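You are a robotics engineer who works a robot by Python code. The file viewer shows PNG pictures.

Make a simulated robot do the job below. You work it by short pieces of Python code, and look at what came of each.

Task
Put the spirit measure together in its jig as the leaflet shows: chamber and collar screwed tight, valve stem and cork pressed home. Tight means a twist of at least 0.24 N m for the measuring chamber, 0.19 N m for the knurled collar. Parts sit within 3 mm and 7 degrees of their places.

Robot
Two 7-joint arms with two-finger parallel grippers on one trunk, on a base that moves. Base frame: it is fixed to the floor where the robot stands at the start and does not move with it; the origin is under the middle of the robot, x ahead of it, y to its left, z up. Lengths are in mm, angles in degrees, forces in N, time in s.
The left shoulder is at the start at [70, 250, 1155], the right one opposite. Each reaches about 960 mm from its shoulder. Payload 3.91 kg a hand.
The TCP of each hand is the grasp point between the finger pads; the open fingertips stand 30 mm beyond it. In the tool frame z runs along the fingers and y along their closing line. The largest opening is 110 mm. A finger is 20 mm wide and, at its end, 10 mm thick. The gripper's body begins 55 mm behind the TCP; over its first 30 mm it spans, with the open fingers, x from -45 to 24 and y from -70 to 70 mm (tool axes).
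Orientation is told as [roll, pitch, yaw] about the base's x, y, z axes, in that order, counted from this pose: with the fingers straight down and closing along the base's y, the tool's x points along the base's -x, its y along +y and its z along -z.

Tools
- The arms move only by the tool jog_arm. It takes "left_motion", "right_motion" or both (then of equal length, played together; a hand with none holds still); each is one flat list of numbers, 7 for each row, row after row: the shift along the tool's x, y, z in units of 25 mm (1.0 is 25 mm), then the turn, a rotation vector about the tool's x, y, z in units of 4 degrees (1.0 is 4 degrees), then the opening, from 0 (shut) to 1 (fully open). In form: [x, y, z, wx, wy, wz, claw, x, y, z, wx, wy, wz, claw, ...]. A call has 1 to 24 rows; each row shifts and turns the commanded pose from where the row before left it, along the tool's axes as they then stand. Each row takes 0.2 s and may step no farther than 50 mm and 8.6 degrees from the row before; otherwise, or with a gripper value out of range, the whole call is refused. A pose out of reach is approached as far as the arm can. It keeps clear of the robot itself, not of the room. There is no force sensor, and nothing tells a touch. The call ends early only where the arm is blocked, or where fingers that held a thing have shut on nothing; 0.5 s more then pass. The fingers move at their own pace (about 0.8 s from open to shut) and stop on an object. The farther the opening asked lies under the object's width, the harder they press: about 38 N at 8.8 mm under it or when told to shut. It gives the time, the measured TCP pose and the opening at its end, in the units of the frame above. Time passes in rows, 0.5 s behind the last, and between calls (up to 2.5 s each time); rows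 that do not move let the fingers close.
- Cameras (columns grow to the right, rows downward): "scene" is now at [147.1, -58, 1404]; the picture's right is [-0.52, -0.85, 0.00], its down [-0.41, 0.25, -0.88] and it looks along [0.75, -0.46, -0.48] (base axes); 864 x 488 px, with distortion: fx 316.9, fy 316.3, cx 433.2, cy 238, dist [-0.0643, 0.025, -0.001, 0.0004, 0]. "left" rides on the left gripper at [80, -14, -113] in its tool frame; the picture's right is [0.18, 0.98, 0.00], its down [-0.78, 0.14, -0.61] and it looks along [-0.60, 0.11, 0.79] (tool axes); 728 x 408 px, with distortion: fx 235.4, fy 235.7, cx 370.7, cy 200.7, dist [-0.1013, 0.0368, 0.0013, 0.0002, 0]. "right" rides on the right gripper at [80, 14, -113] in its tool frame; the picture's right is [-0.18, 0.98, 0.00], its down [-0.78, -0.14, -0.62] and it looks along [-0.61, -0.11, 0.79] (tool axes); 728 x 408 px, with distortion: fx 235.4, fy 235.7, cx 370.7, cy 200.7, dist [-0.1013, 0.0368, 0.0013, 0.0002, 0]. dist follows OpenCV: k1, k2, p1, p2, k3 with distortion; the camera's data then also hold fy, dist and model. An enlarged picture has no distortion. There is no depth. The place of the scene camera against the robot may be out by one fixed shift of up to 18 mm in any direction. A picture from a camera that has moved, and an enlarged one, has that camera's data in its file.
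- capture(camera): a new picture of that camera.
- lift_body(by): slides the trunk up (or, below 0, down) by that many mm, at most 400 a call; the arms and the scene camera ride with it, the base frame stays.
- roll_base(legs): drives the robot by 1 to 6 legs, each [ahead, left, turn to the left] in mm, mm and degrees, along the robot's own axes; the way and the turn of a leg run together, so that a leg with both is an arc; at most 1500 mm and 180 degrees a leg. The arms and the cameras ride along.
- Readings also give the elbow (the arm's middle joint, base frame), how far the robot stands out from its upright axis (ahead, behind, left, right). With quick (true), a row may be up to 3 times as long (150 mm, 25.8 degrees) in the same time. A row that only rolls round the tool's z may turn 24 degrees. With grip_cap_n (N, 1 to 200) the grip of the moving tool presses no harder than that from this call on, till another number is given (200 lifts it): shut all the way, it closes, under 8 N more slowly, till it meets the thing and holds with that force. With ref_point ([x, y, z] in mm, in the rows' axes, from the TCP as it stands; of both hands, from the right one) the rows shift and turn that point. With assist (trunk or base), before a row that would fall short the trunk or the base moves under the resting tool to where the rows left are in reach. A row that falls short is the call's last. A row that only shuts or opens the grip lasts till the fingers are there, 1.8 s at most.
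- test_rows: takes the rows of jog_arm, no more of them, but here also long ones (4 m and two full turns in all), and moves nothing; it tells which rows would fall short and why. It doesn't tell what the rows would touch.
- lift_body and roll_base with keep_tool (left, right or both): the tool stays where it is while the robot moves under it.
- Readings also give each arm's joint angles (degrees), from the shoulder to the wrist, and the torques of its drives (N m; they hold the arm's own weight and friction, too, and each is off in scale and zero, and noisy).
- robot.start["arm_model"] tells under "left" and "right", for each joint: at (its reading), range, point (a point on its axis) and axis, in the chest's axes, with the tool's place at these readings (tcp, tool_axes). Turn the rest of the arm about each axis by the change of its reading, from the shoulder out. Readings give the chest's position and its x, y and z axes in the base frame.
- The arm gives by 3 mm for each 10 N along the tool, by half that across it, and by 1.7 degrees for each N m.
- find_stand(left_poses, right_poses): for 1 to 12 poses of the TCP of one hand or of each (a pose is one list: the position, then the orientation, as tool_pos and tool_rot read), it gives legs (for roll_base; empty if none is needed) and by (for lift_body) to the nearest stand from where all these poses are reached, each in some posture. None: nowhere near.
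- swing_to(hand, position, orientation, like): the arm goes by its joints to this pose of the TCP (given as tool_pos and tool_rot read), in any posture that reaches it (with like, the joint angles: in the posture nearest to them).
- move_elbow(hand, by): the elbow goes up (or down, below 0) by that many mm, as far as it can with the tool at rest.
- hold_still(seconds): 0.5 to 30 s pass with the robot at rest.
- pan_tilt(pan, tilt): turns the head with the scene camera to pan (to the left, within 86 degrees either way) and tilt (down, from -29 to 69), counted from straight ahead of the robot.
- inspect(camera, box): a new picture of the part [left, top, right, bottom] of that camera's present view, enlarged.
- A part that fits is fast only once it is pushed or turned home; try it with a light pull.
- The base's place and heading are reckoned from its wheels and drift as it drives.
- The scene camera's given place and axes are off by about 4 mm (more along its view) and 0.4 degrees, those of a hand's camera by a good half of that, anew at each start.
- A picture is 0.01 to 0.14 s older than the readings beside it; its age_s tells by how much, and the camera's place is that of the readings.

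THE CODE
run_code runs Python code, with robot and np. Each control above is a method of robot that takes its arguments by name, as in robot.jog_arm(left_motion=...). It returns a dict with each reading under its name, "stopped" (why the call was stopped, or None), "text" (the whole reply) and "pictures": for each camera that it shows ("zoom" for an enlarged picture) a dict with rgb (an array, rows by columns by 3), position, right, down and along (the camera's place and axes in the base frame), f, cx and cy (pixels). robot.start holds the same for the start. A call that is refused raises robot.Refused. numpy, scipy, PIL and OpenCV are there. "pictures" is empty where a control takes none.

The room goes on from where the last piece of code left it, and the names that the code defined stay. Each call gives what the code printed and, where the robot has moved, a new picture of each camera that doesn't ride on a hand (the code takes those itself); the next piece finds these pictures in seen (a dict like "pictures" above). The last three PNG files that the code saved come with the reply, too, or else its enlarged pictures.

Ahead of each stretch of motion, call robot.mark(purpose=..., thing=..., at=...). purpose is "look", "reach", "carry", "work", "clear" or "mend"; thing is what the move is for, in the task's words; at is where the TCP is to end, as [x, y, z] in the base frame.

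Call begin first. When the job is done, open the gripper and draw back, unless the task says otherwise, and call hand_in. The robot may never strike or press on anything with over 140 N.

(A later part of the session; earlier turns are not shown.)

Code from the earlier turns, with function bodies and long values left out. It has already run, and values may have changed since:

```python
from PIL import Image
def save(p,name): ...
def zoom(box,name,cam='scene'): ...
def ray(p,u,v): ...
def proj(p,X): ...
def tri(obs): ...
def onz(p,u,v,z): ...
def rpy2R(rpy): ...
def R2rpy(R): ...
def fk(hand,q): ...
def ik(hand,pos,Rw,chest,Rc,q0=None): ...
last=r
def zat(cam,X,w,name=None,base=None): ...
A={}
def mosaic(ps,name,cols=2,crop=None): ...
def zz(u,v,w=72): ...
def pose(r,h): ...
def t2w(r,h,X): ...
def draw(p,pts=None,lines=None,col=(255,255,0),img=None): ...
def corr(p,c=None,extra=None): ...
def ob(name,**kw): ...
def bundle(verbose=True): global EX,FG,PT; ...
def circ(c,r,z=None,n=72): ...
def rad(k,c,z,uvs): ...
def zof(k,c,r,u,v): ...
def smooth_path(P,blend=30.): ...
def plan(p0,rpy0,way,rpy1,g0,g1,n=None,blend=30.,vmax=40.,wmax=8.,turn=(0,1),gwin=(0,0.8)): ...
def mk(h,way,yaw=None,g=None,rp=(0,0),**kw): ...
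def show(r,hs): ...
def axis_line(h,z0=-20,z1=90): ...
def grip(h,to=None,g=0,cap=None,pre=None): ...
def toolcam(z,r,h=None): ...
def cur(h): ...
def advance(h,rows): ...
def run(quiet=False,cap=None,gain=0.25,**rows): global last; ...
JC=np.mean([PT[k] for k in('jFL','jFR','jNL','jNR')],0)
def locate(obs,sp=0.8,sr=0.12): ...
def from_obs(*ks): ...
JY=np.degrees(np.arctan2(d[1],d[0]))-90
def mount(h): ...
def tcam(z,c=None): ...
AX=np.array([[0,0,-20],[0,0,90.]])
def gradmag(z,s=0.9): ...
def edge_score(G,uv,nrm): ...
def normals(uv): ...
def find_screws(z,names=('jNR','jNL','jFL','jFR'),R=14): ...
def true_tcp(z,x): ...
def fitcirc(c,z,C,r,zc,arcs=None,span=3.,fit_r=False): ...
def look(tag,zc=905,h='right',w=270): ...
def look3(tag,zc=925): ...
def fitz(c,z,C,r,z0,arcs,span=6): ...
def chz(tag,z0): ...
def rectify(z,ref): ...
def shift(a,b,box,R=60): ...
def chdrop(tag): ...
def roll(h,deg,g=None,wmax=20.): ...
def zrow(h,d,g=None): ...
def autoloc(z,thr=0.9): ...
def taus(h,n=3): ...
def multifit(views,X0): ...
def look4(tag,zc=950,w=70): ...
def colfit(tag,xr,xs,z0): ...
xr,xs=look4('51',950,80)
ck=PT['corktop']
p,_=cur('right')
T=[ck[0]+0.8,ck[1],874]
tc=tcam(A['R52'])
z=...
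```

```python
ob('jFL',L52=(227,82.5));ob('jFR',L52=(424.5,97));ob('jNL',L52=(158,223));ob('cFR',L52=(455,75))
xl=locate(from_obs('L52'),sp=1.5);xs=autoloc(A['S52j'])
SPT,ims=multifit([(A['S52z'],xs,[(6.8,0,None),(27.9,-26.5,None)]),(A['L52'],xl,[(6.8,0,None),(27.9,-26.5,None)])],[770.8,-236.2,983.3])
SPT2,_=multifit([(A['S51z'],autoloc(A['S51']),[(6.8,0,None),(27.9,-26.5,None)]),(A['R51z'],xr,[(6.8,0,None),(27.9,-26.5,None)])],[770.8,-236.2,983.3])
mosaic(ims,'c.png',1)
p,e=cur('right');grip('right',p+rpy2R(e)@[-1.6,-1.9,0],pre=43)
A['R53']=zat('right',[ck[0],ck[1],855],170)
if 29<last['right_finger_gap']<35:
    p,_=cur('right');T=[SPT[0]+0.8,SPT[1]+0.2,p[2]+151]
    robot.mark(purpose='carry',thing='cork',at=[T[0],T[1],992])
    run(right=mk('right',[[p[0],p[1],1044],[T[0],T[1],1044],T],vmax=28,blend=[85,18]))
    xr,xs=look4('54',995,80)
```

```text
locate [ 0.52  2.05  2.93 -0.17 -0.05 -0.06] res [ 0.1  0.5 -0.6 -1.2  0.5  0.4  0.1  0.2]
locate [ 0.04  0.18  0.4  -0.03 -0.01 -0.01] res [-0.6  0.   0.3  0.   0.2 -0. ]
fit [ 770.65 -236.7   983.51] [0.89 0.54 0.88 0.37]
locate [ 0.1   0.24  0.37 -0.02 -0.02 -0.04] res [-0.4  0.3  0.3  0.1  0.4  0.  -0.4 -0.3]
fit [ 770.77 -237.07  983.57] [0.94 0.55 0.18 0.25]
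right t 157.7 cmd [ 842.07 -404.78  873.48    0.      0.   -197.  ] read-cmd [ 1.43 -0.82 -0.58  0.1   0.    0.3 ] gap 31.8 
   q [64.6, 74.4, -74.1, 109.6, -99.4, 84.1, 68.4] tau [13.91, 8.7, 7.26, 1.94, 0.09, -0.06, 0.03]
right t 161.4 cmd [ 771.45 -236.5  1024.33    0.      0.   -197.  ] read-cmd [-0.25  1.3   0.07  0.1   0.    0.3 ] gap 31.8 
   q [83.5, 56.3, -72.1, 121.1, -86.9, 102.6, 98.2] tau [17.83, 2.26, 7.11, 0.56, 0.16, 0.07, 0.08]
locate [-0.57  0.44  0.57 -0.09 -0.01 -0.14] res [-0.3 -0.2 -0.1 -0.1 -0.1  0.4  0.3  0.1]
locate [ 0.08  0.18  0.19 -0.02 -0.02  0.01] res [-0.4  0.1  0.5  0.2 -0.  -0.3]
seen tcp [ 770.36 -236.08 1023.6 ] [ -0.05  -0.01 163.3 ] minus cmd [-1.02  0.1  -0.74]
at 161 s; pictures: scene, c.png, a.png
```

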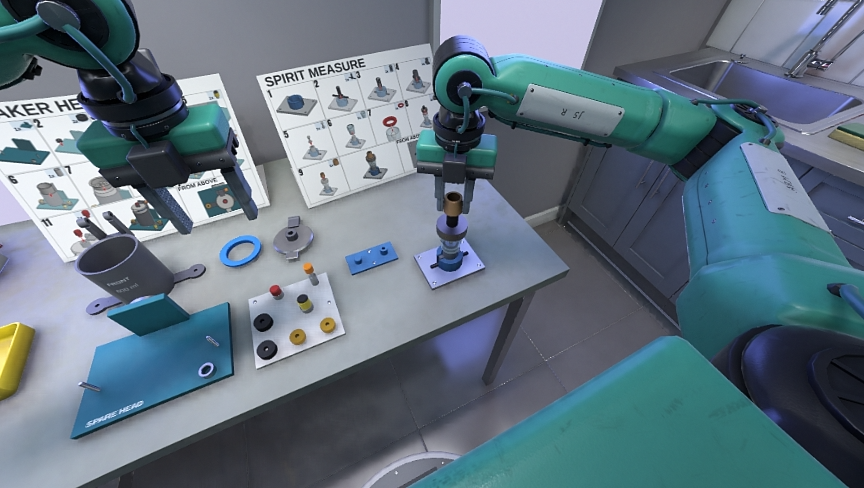

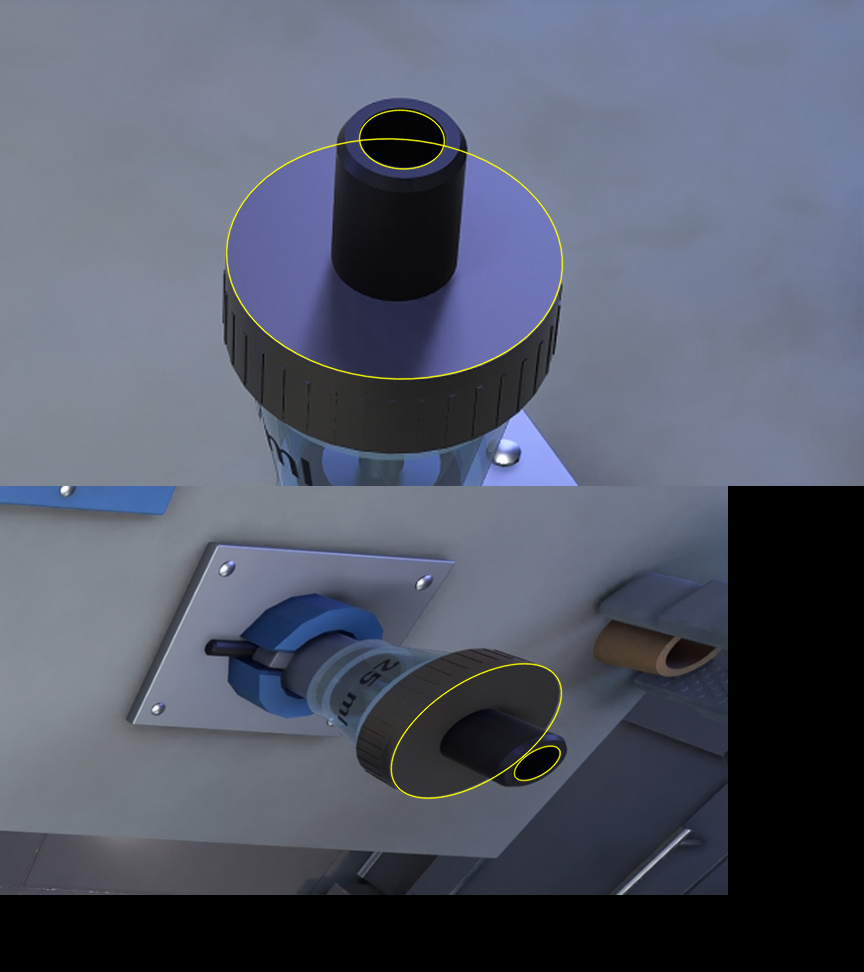

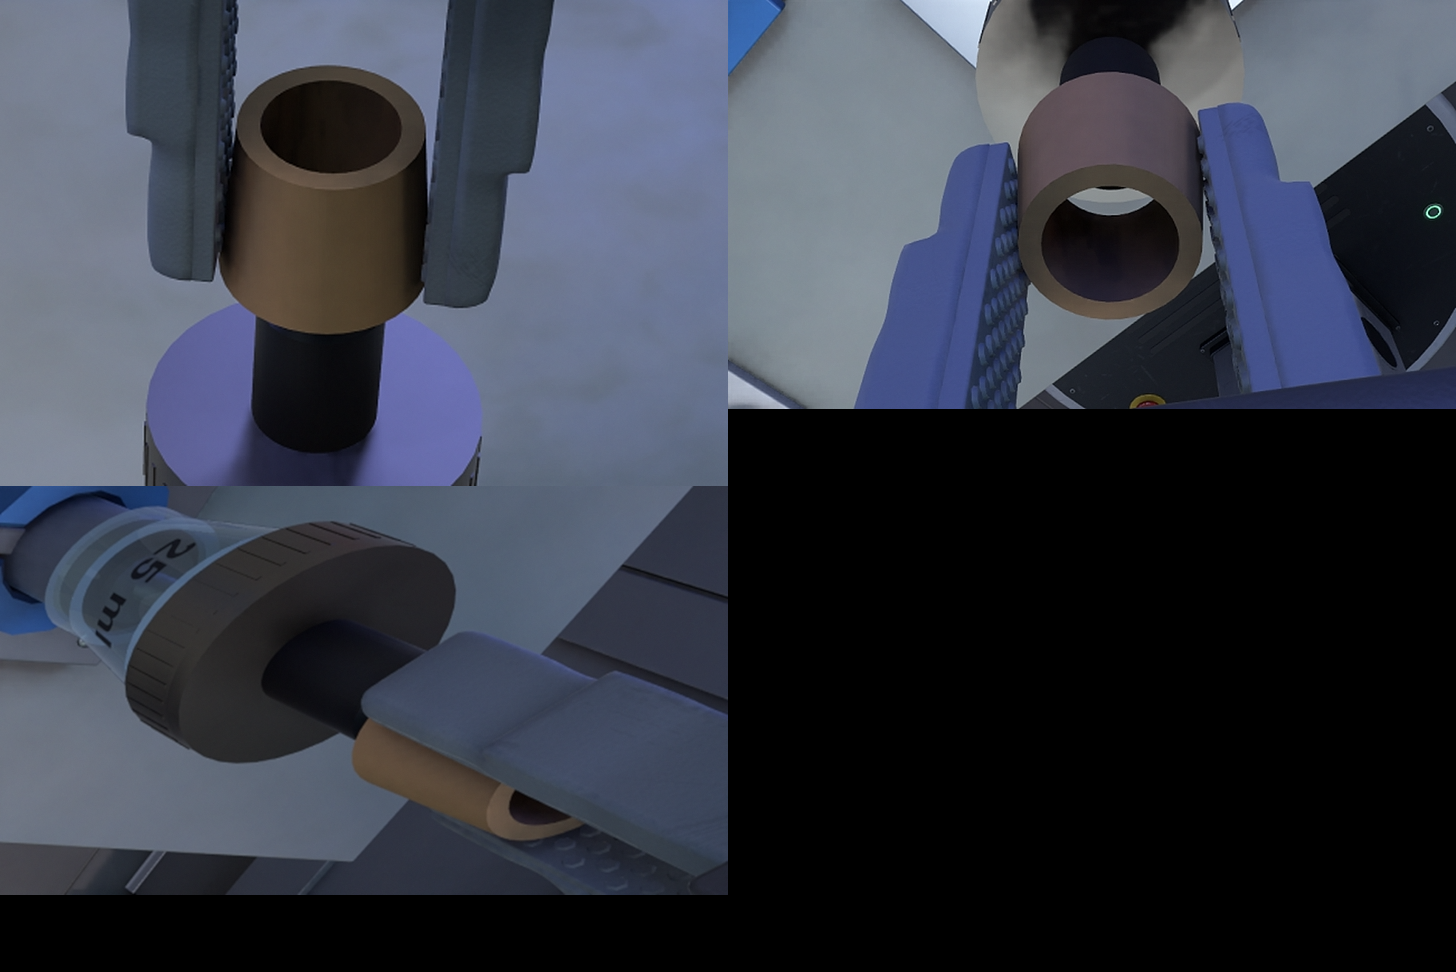

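```python
X,ims=multifit([(A['S54z'],xs,[(11,0,None)]),(A['R54z'],xr,[(11,0,None)])],[770.5,-236.2,1016.5])
Xb,ims2=multifit([(A['S54z'],xs,[(16.9,0,[(100,240)])]),(A['R54z'],xr,[(16.9,0,[(280,400)])])],[770.5,-236.2,989])
print(SPT-X,SPT-Xb);mosaic(ims+ims2,'a.png')
```

```text
fit [ 771.6  -236.08 1018.06] [0.61 0.85]
fit [ 771.47 -236.46  990.02] [0.93 0.92]
[ -0.95  -0.62 -34.55] [-0.82 -0.24 -6.51]
at 161 s; pictures: a.png
```

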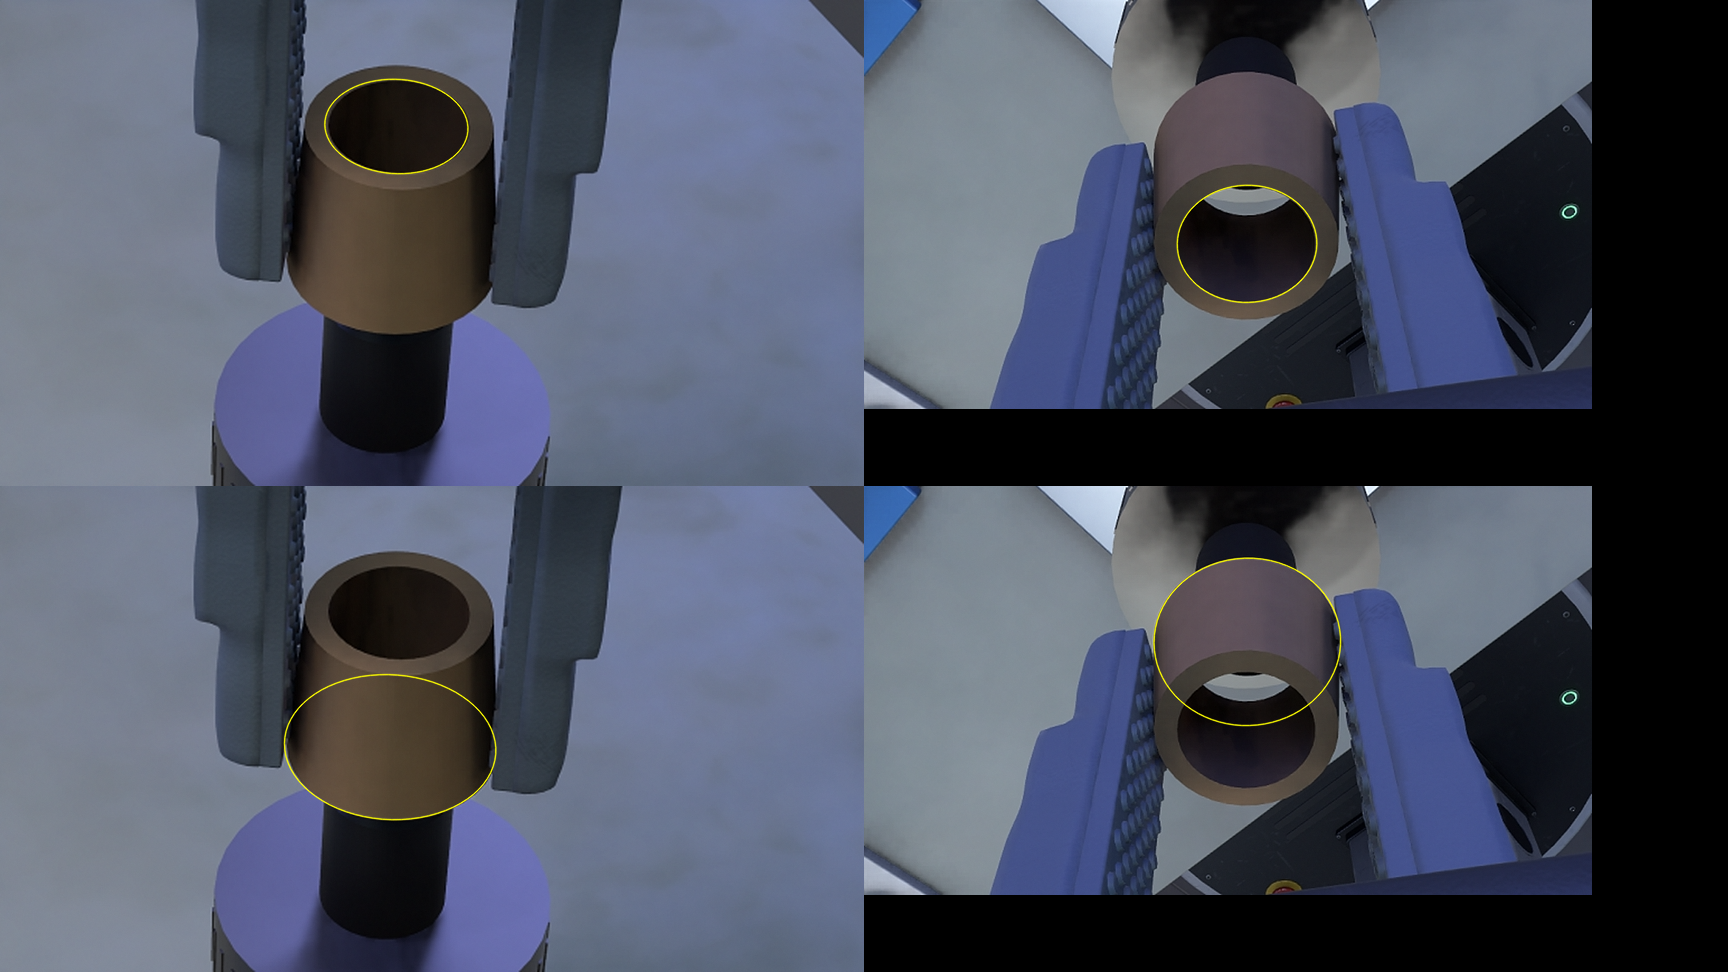

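```python
p,_=cur('right');q=p+[-0.9,-0.3,0]
robot.mark(purpose='work',thing='cork',at=(q+[0,0,-33]).tolist())
run(right=mk('right',[q+[0,0,-1.5],q+[0,0,-33]],vmax=5,blend=1.5),gain=0)
xr,xs=look4('55',965,80)
def corkfit(tag):
    X,_=multifit([(A['S'+tag+'z'],xs,[(10.9,0,None),(14.5,0,[(100,240)])]),(A['R'+tag+'z'],xr,[(10.9,0,None),(14.5,0,None)])],[770.7,-236.7,985.5]);return X
corkfit('55');
```

```text
right t 163.5 cmd [ 770.49 -236.48  991.35    0.      0.   -197.  ] read-cmd [ 0.11  0.68 -0.15  0.1   0.1  -0.3 ] gap 31.8 
   q [80.2, 56.9, -73.6, 121.8, -90.5, 99.8, 98.3] tau [16.66, 1.87, 6.29, 0.57, 0.19, 0.07, 0.08]
locate [ 0.11  1.04  0.18 -0.12  0.05 -0.12] res [-0.  -0.1 -0.  -0.1  0.1  0.4 -0.   0.1]
locate [ 0.02  0.2   0.44 -0.01 -0.02 -0.05] res [-0.9 -0.1  0.3  0.2  0.4  0.1  0.1 -0.2]
seen tcp [ 769.36 -236.31  991.57] [ -0.02  -0.01 162.8 ] minus cmd [-1.12  0.16  0.22]
fit [ 770.47 -236.39  985.83] [0.8  0.72 0.91 0.64]
at 164 s; pictures: scene, a.png
```

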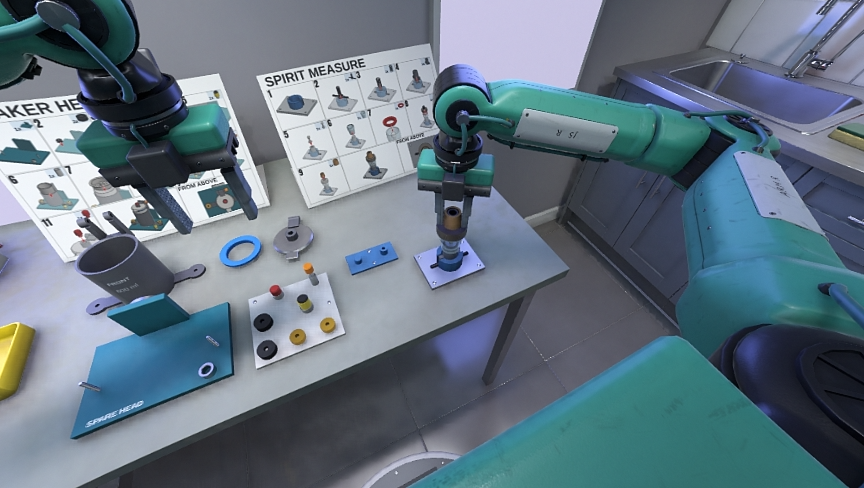

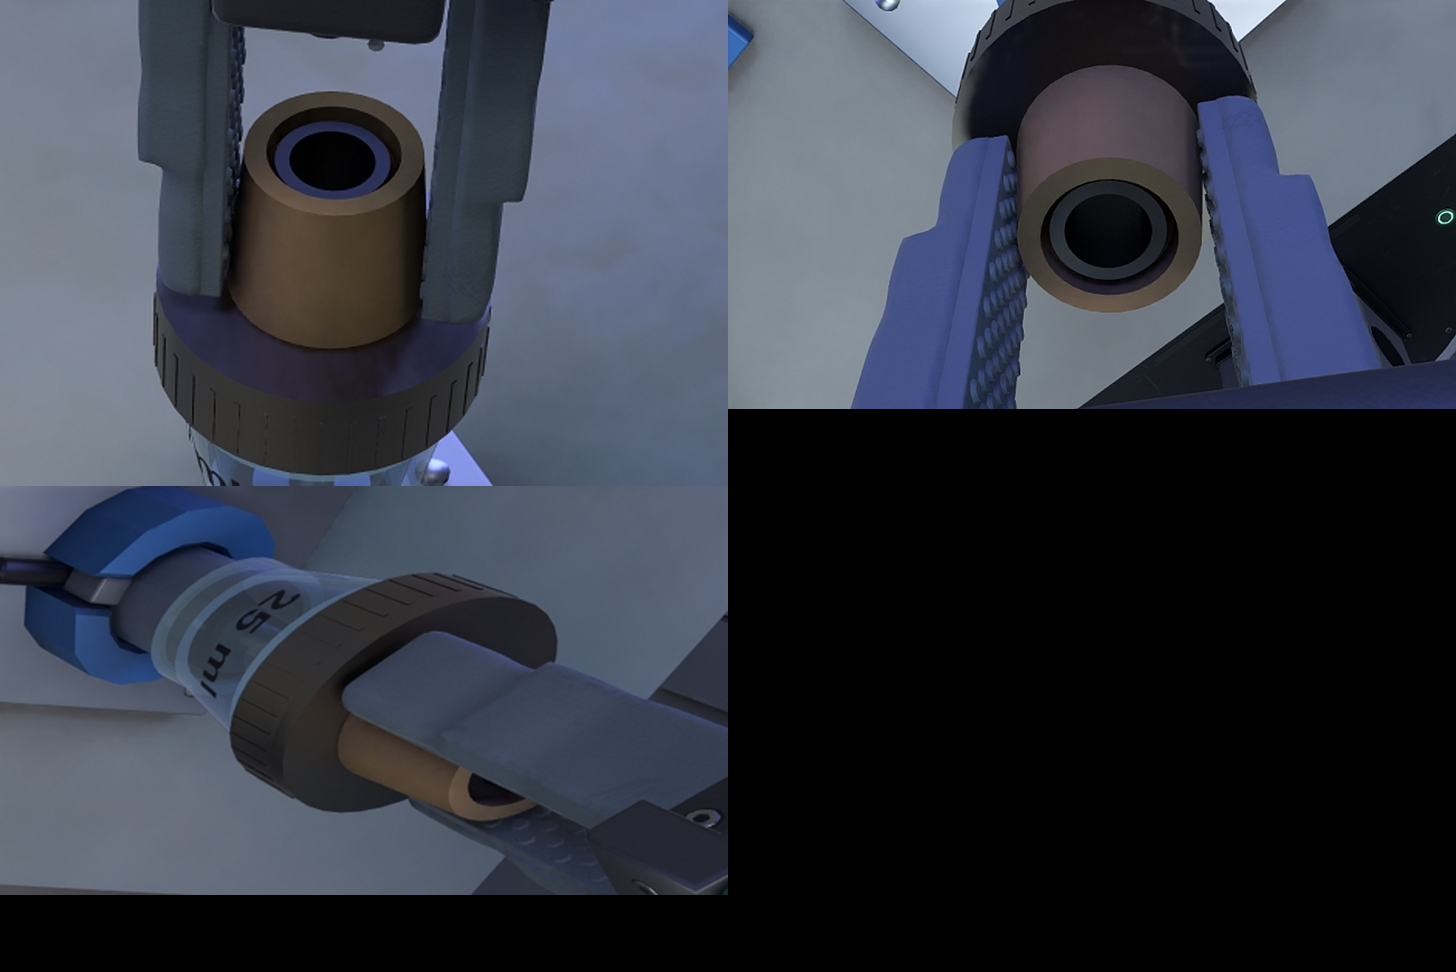

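```python
p55,_=cur('right')
robot.mark(purpose='work',thing='cork',at=(p55+[0,0,-8]).tolist())
run(right=mk('right',[p55+[0,0,-8]],vmax=2.5),gain=0)
xr,xs=look4('56',965,80);corkfit('56')
robot.mark(purpose='work',thing='cork (light pull)',at=(p55+[0,0,4]).tolist())
run(right=mk('right',[p55+[0,0,4]],vmax=4),gain=0)
xr,xs=look4('57',965,80);corkfit('57')
mosaic([A['S56'],rectify(A['S57'],A['S56'])],'b.png',2,(200,660))
mosaic([A['R56z'],rectify(A['R57z'],A['R56z']),A['L56z'],rectify(A['L57z'],A['L56z'])],'c.png')
```

```text
right t 164.4 cmd [ 770.49 -236.48  983.35    0.      0.   -197.  ] read-cmd [-0.09 -0.32  7.25 -0.4   0.2  -0.3 ] gap 31.8 
   q [79.8, 57.1, -73.5, 121.9, -90.9, 99.2, 98.0] tau [10.49, 3.33, 2.81, 0.35, 0.06, 0.32, 0.03]
locate [ 0.27 -0.08 -0.6   0.01  0.03 -0.1 ] res [ 0.1 -0.3  0.2 -0.  -0.2  0.5  0.  -0. ]
locate [ 0.05  0.19  0.57 -0.03 -0.02 -0.04] res [-0.8 -0.2  0.3  0.2  0.4  0. ]
seen tcp [ 769.33 -235.89  990.3 ] [ -0.39   0.21 162.79] minus cmd [-1.15  0.59  6.95]
fit [ 770.65 -235.92  984.81] [0.51 0.26 0.96 0.73]
right t 165.5 cmd [ 770.49 -236.48  995.35    0.      0.   -197.  ] read-cmd [ 0.81 -0.12 -1.35 -0.2   0.1  -0.3 ] gap 31.8 
   q [80.3, 57.0, -73.1, 121.9, -90.2, 100.0, 98.2] tau [17.96, 2.38, 6.93, 0.58, 0.29, 0.41, 0.1]
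locate [-0.21  0.65 -0.17 -0.07  0.01 -0.15] res [ 0.  -0.3 -0.1  0.1  0.2  0.3 -0.2  0.1]
locate [ 0.04  0.22  0.43 -0.01 -0.02 -0.02] res [-0.9  0.2  0.4  0.1  0.4  0.   0.1 -0.4]
seen tcp [ 769.66 -236.16  994.42] [ -0.25   0.09 162.86] minus cmd [-0.82  0.32 -0.93]
fit [ 771.15 -236.39  989.09] [0.49 0.26 0.96 0.74]
at 166 s; pictures: scene, a.png, b.png, c.png
```

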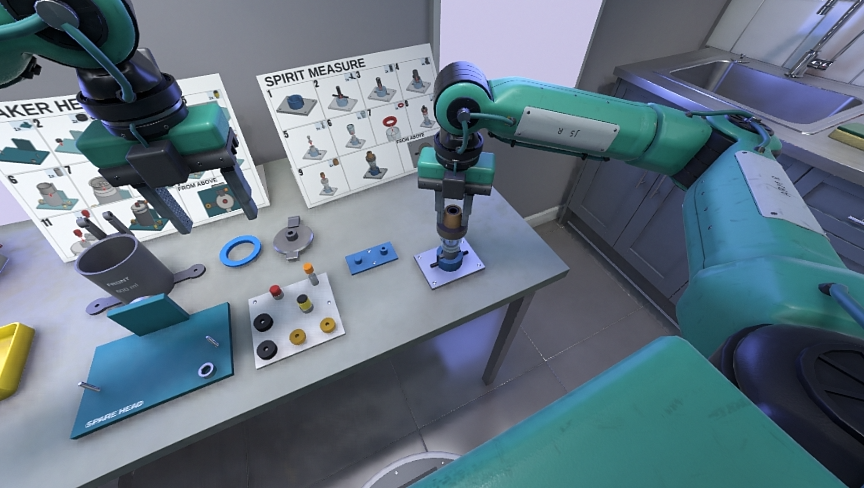

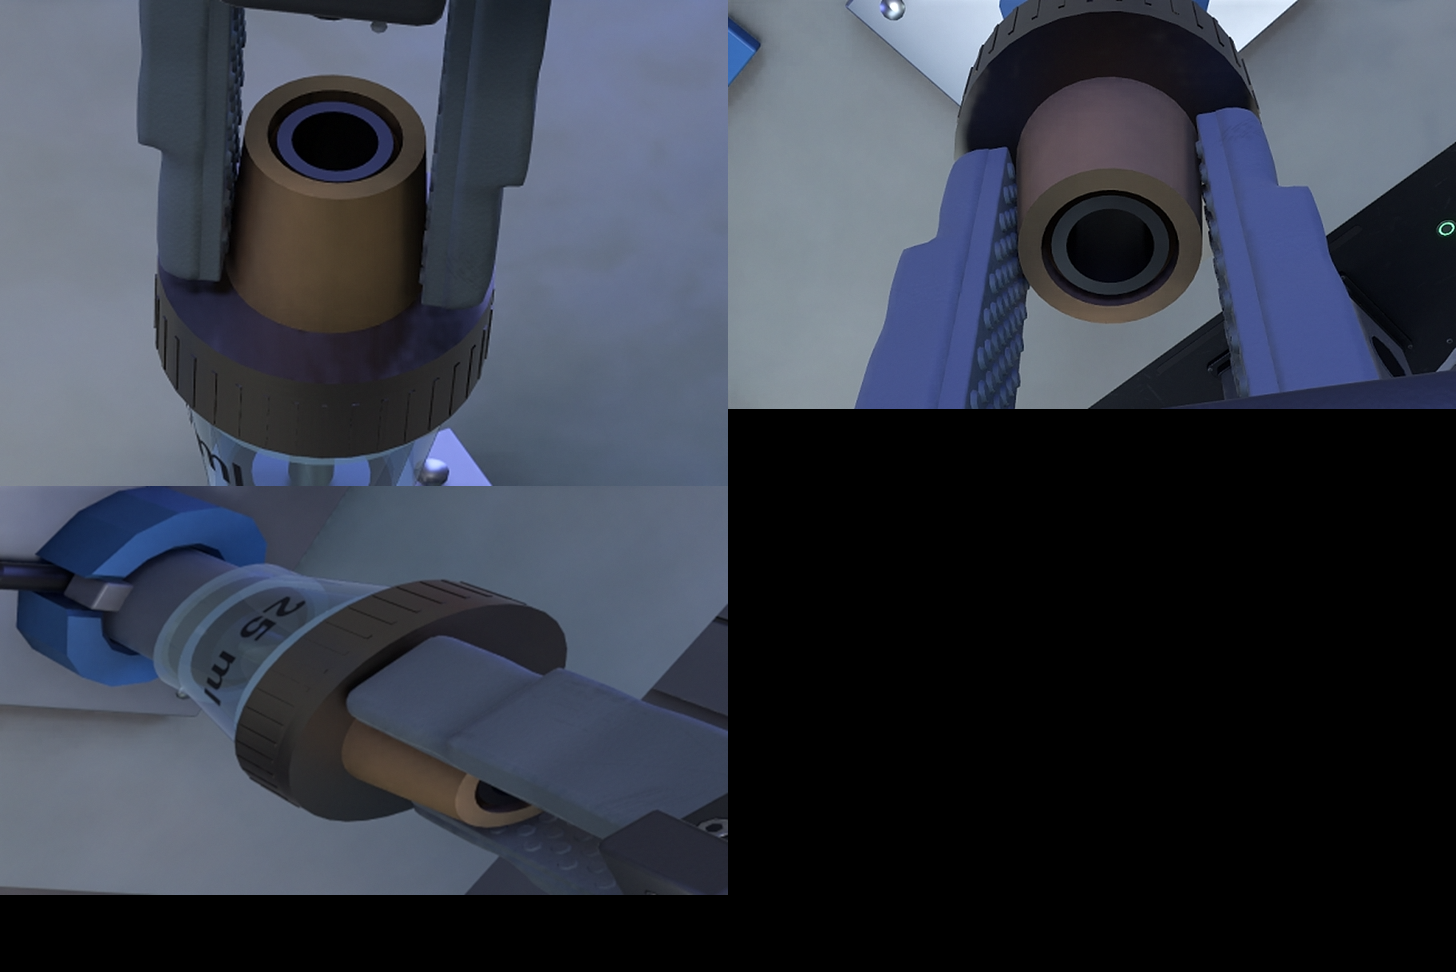

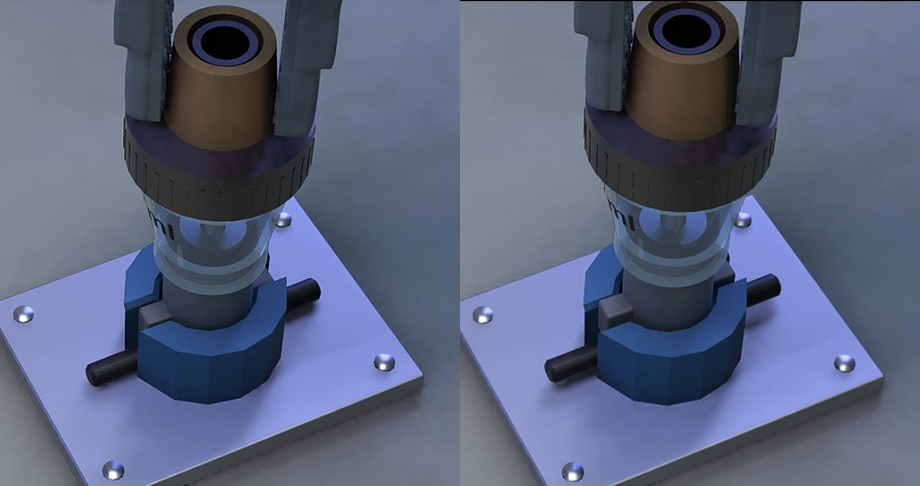

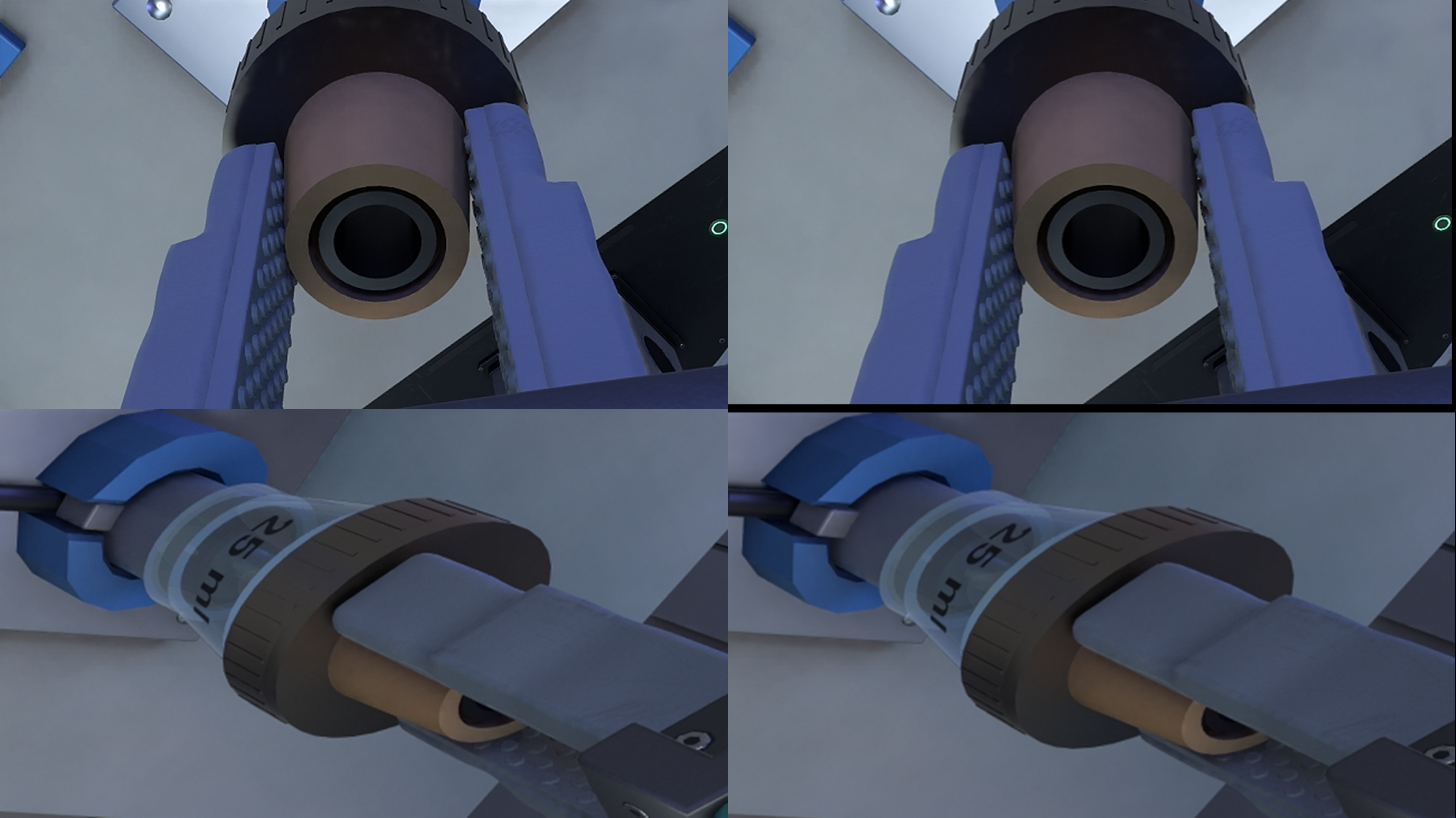

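```python
robot.mark(purpose='carry',thing='spirit measure (back on its seat)',at=(p55+[0,0.4,-1.2]).tolist())
run(right=mk('right',[p55+[0,0.4,-1.2]],n=4),gain=0)
p,_=cur('right')
robot.mark(purpose='clear',thing='cork',at=[770,-370,1120])
run(right=np.vstack([zrow('right',0,70),plan(p,cur('right')[1],[[p[0],p[1],1065],[770,-370,1120]],[0,0,-197],70,90,blend=32,vmax=28)]))
A['Sf']=zat('scene',[JC[0],JC[1],912],150,'a.png');A['Lf']=zat('left',[JC[0],JC[1],915],220);A['Rf']=zat('right',[JC[0],JC[1],925],260)
mosaic([A['Lf'],A['Rf']],'b.png',1)
```

```text
right t 166.8 cmd [ 770.49 -236.08  990.15    0.      0.   -197.  ] read-cmd [-0.19  0.78  0.25 -0.1   0.2  -0.3 ] gap 31.8 
   q [79.9, 56.9, -73.4, 122.0, -90.8, 99.7, 98.3] tau [16.17, 2.19, 6.17, 0.63, 0.31, 0.16, 0.05]
right t 169.9 cmd [ 770. -370. 1120.    0.    0. -197.] read-cmd [-1.   0.1  1.1  0.   0.1 -0.3] gap 88.6 
   q [94.4, 73.5, -68.3, 119.6, -75.6, 111.7, 83.3] tau [13.42, -2.13, 6.44, -1.33, 0.05, 0.0, 0.07]
at 170 s; pictures: scene, a.png, b.png
```

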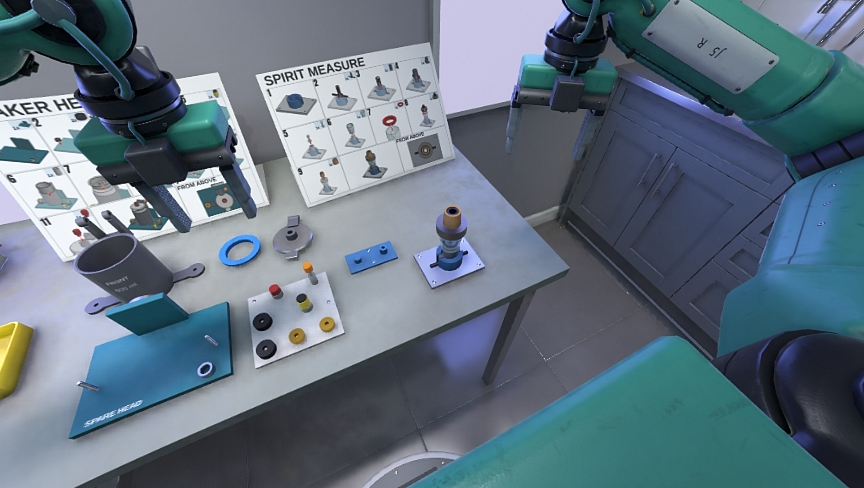

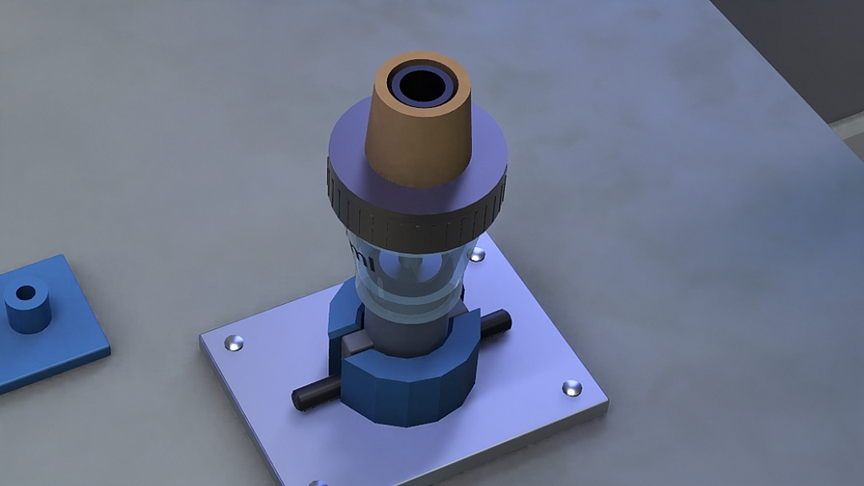

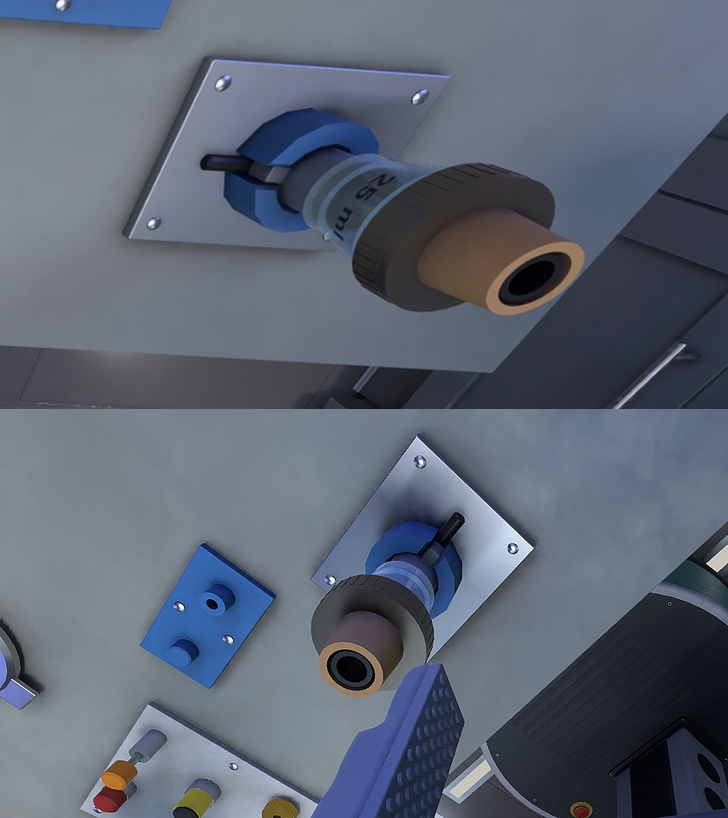

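```python
xs=autoloc(A['Sf']);xr=locate([o[:4] for o in find_screws(A['Rf'],('jNR','jFL','jFR','bN','bF'),R=9) if o[4]>0.8])
X,_=multifit([(A['Sf'],xs,[(10.9,0,None),(27.9,-27.9,[(60,290)])]),(A['Rf'],xr,[(10.9,0,None),(14.5,0,None)])],[770.7,-236.2,984.9])
print('cork top minus jig axis',X[:2]-JC[:2],'tilt',np.degrees(np.linalg.norm(X[:2]-JC[:2])/138))
c=corr(A['Sf'],None,xs);e=[onz(c,u,v,850.8) for u,v in[(298,399),(506,320)]];d=e[0]-e[1];print('bar',(e[0]+e[1])/2-JC,np.degrees(np.arctan2(d[1],d[0]))-90,JY)
```

```text
locate [-0.04  0.12  0.35 -0.02 -0.01  0.01] res [-0.4  0.   0.4  0.   0.  -0. ]
locate [-0.05  0.71 -0.95 -0.1  -0.11 -0.23] res [ 0.3 -0.1  0.7 -0.2 -0.1 -0.3 -0.1  0.3 -0.8  0.7]
fit [ 770.7  -236.45  985.22] [0.99 0.73 1.   0.76]
cork top minus jig axis [-0.15 -0.79] tilt 0.33302928386069763
bar [-0.46 -0.84  3.75] 16.734778408956828 17.075192527446916
at 170 s; pictures: none, as the robot has not moved
```

Request:
hand_in()

```text
Handed in.
```

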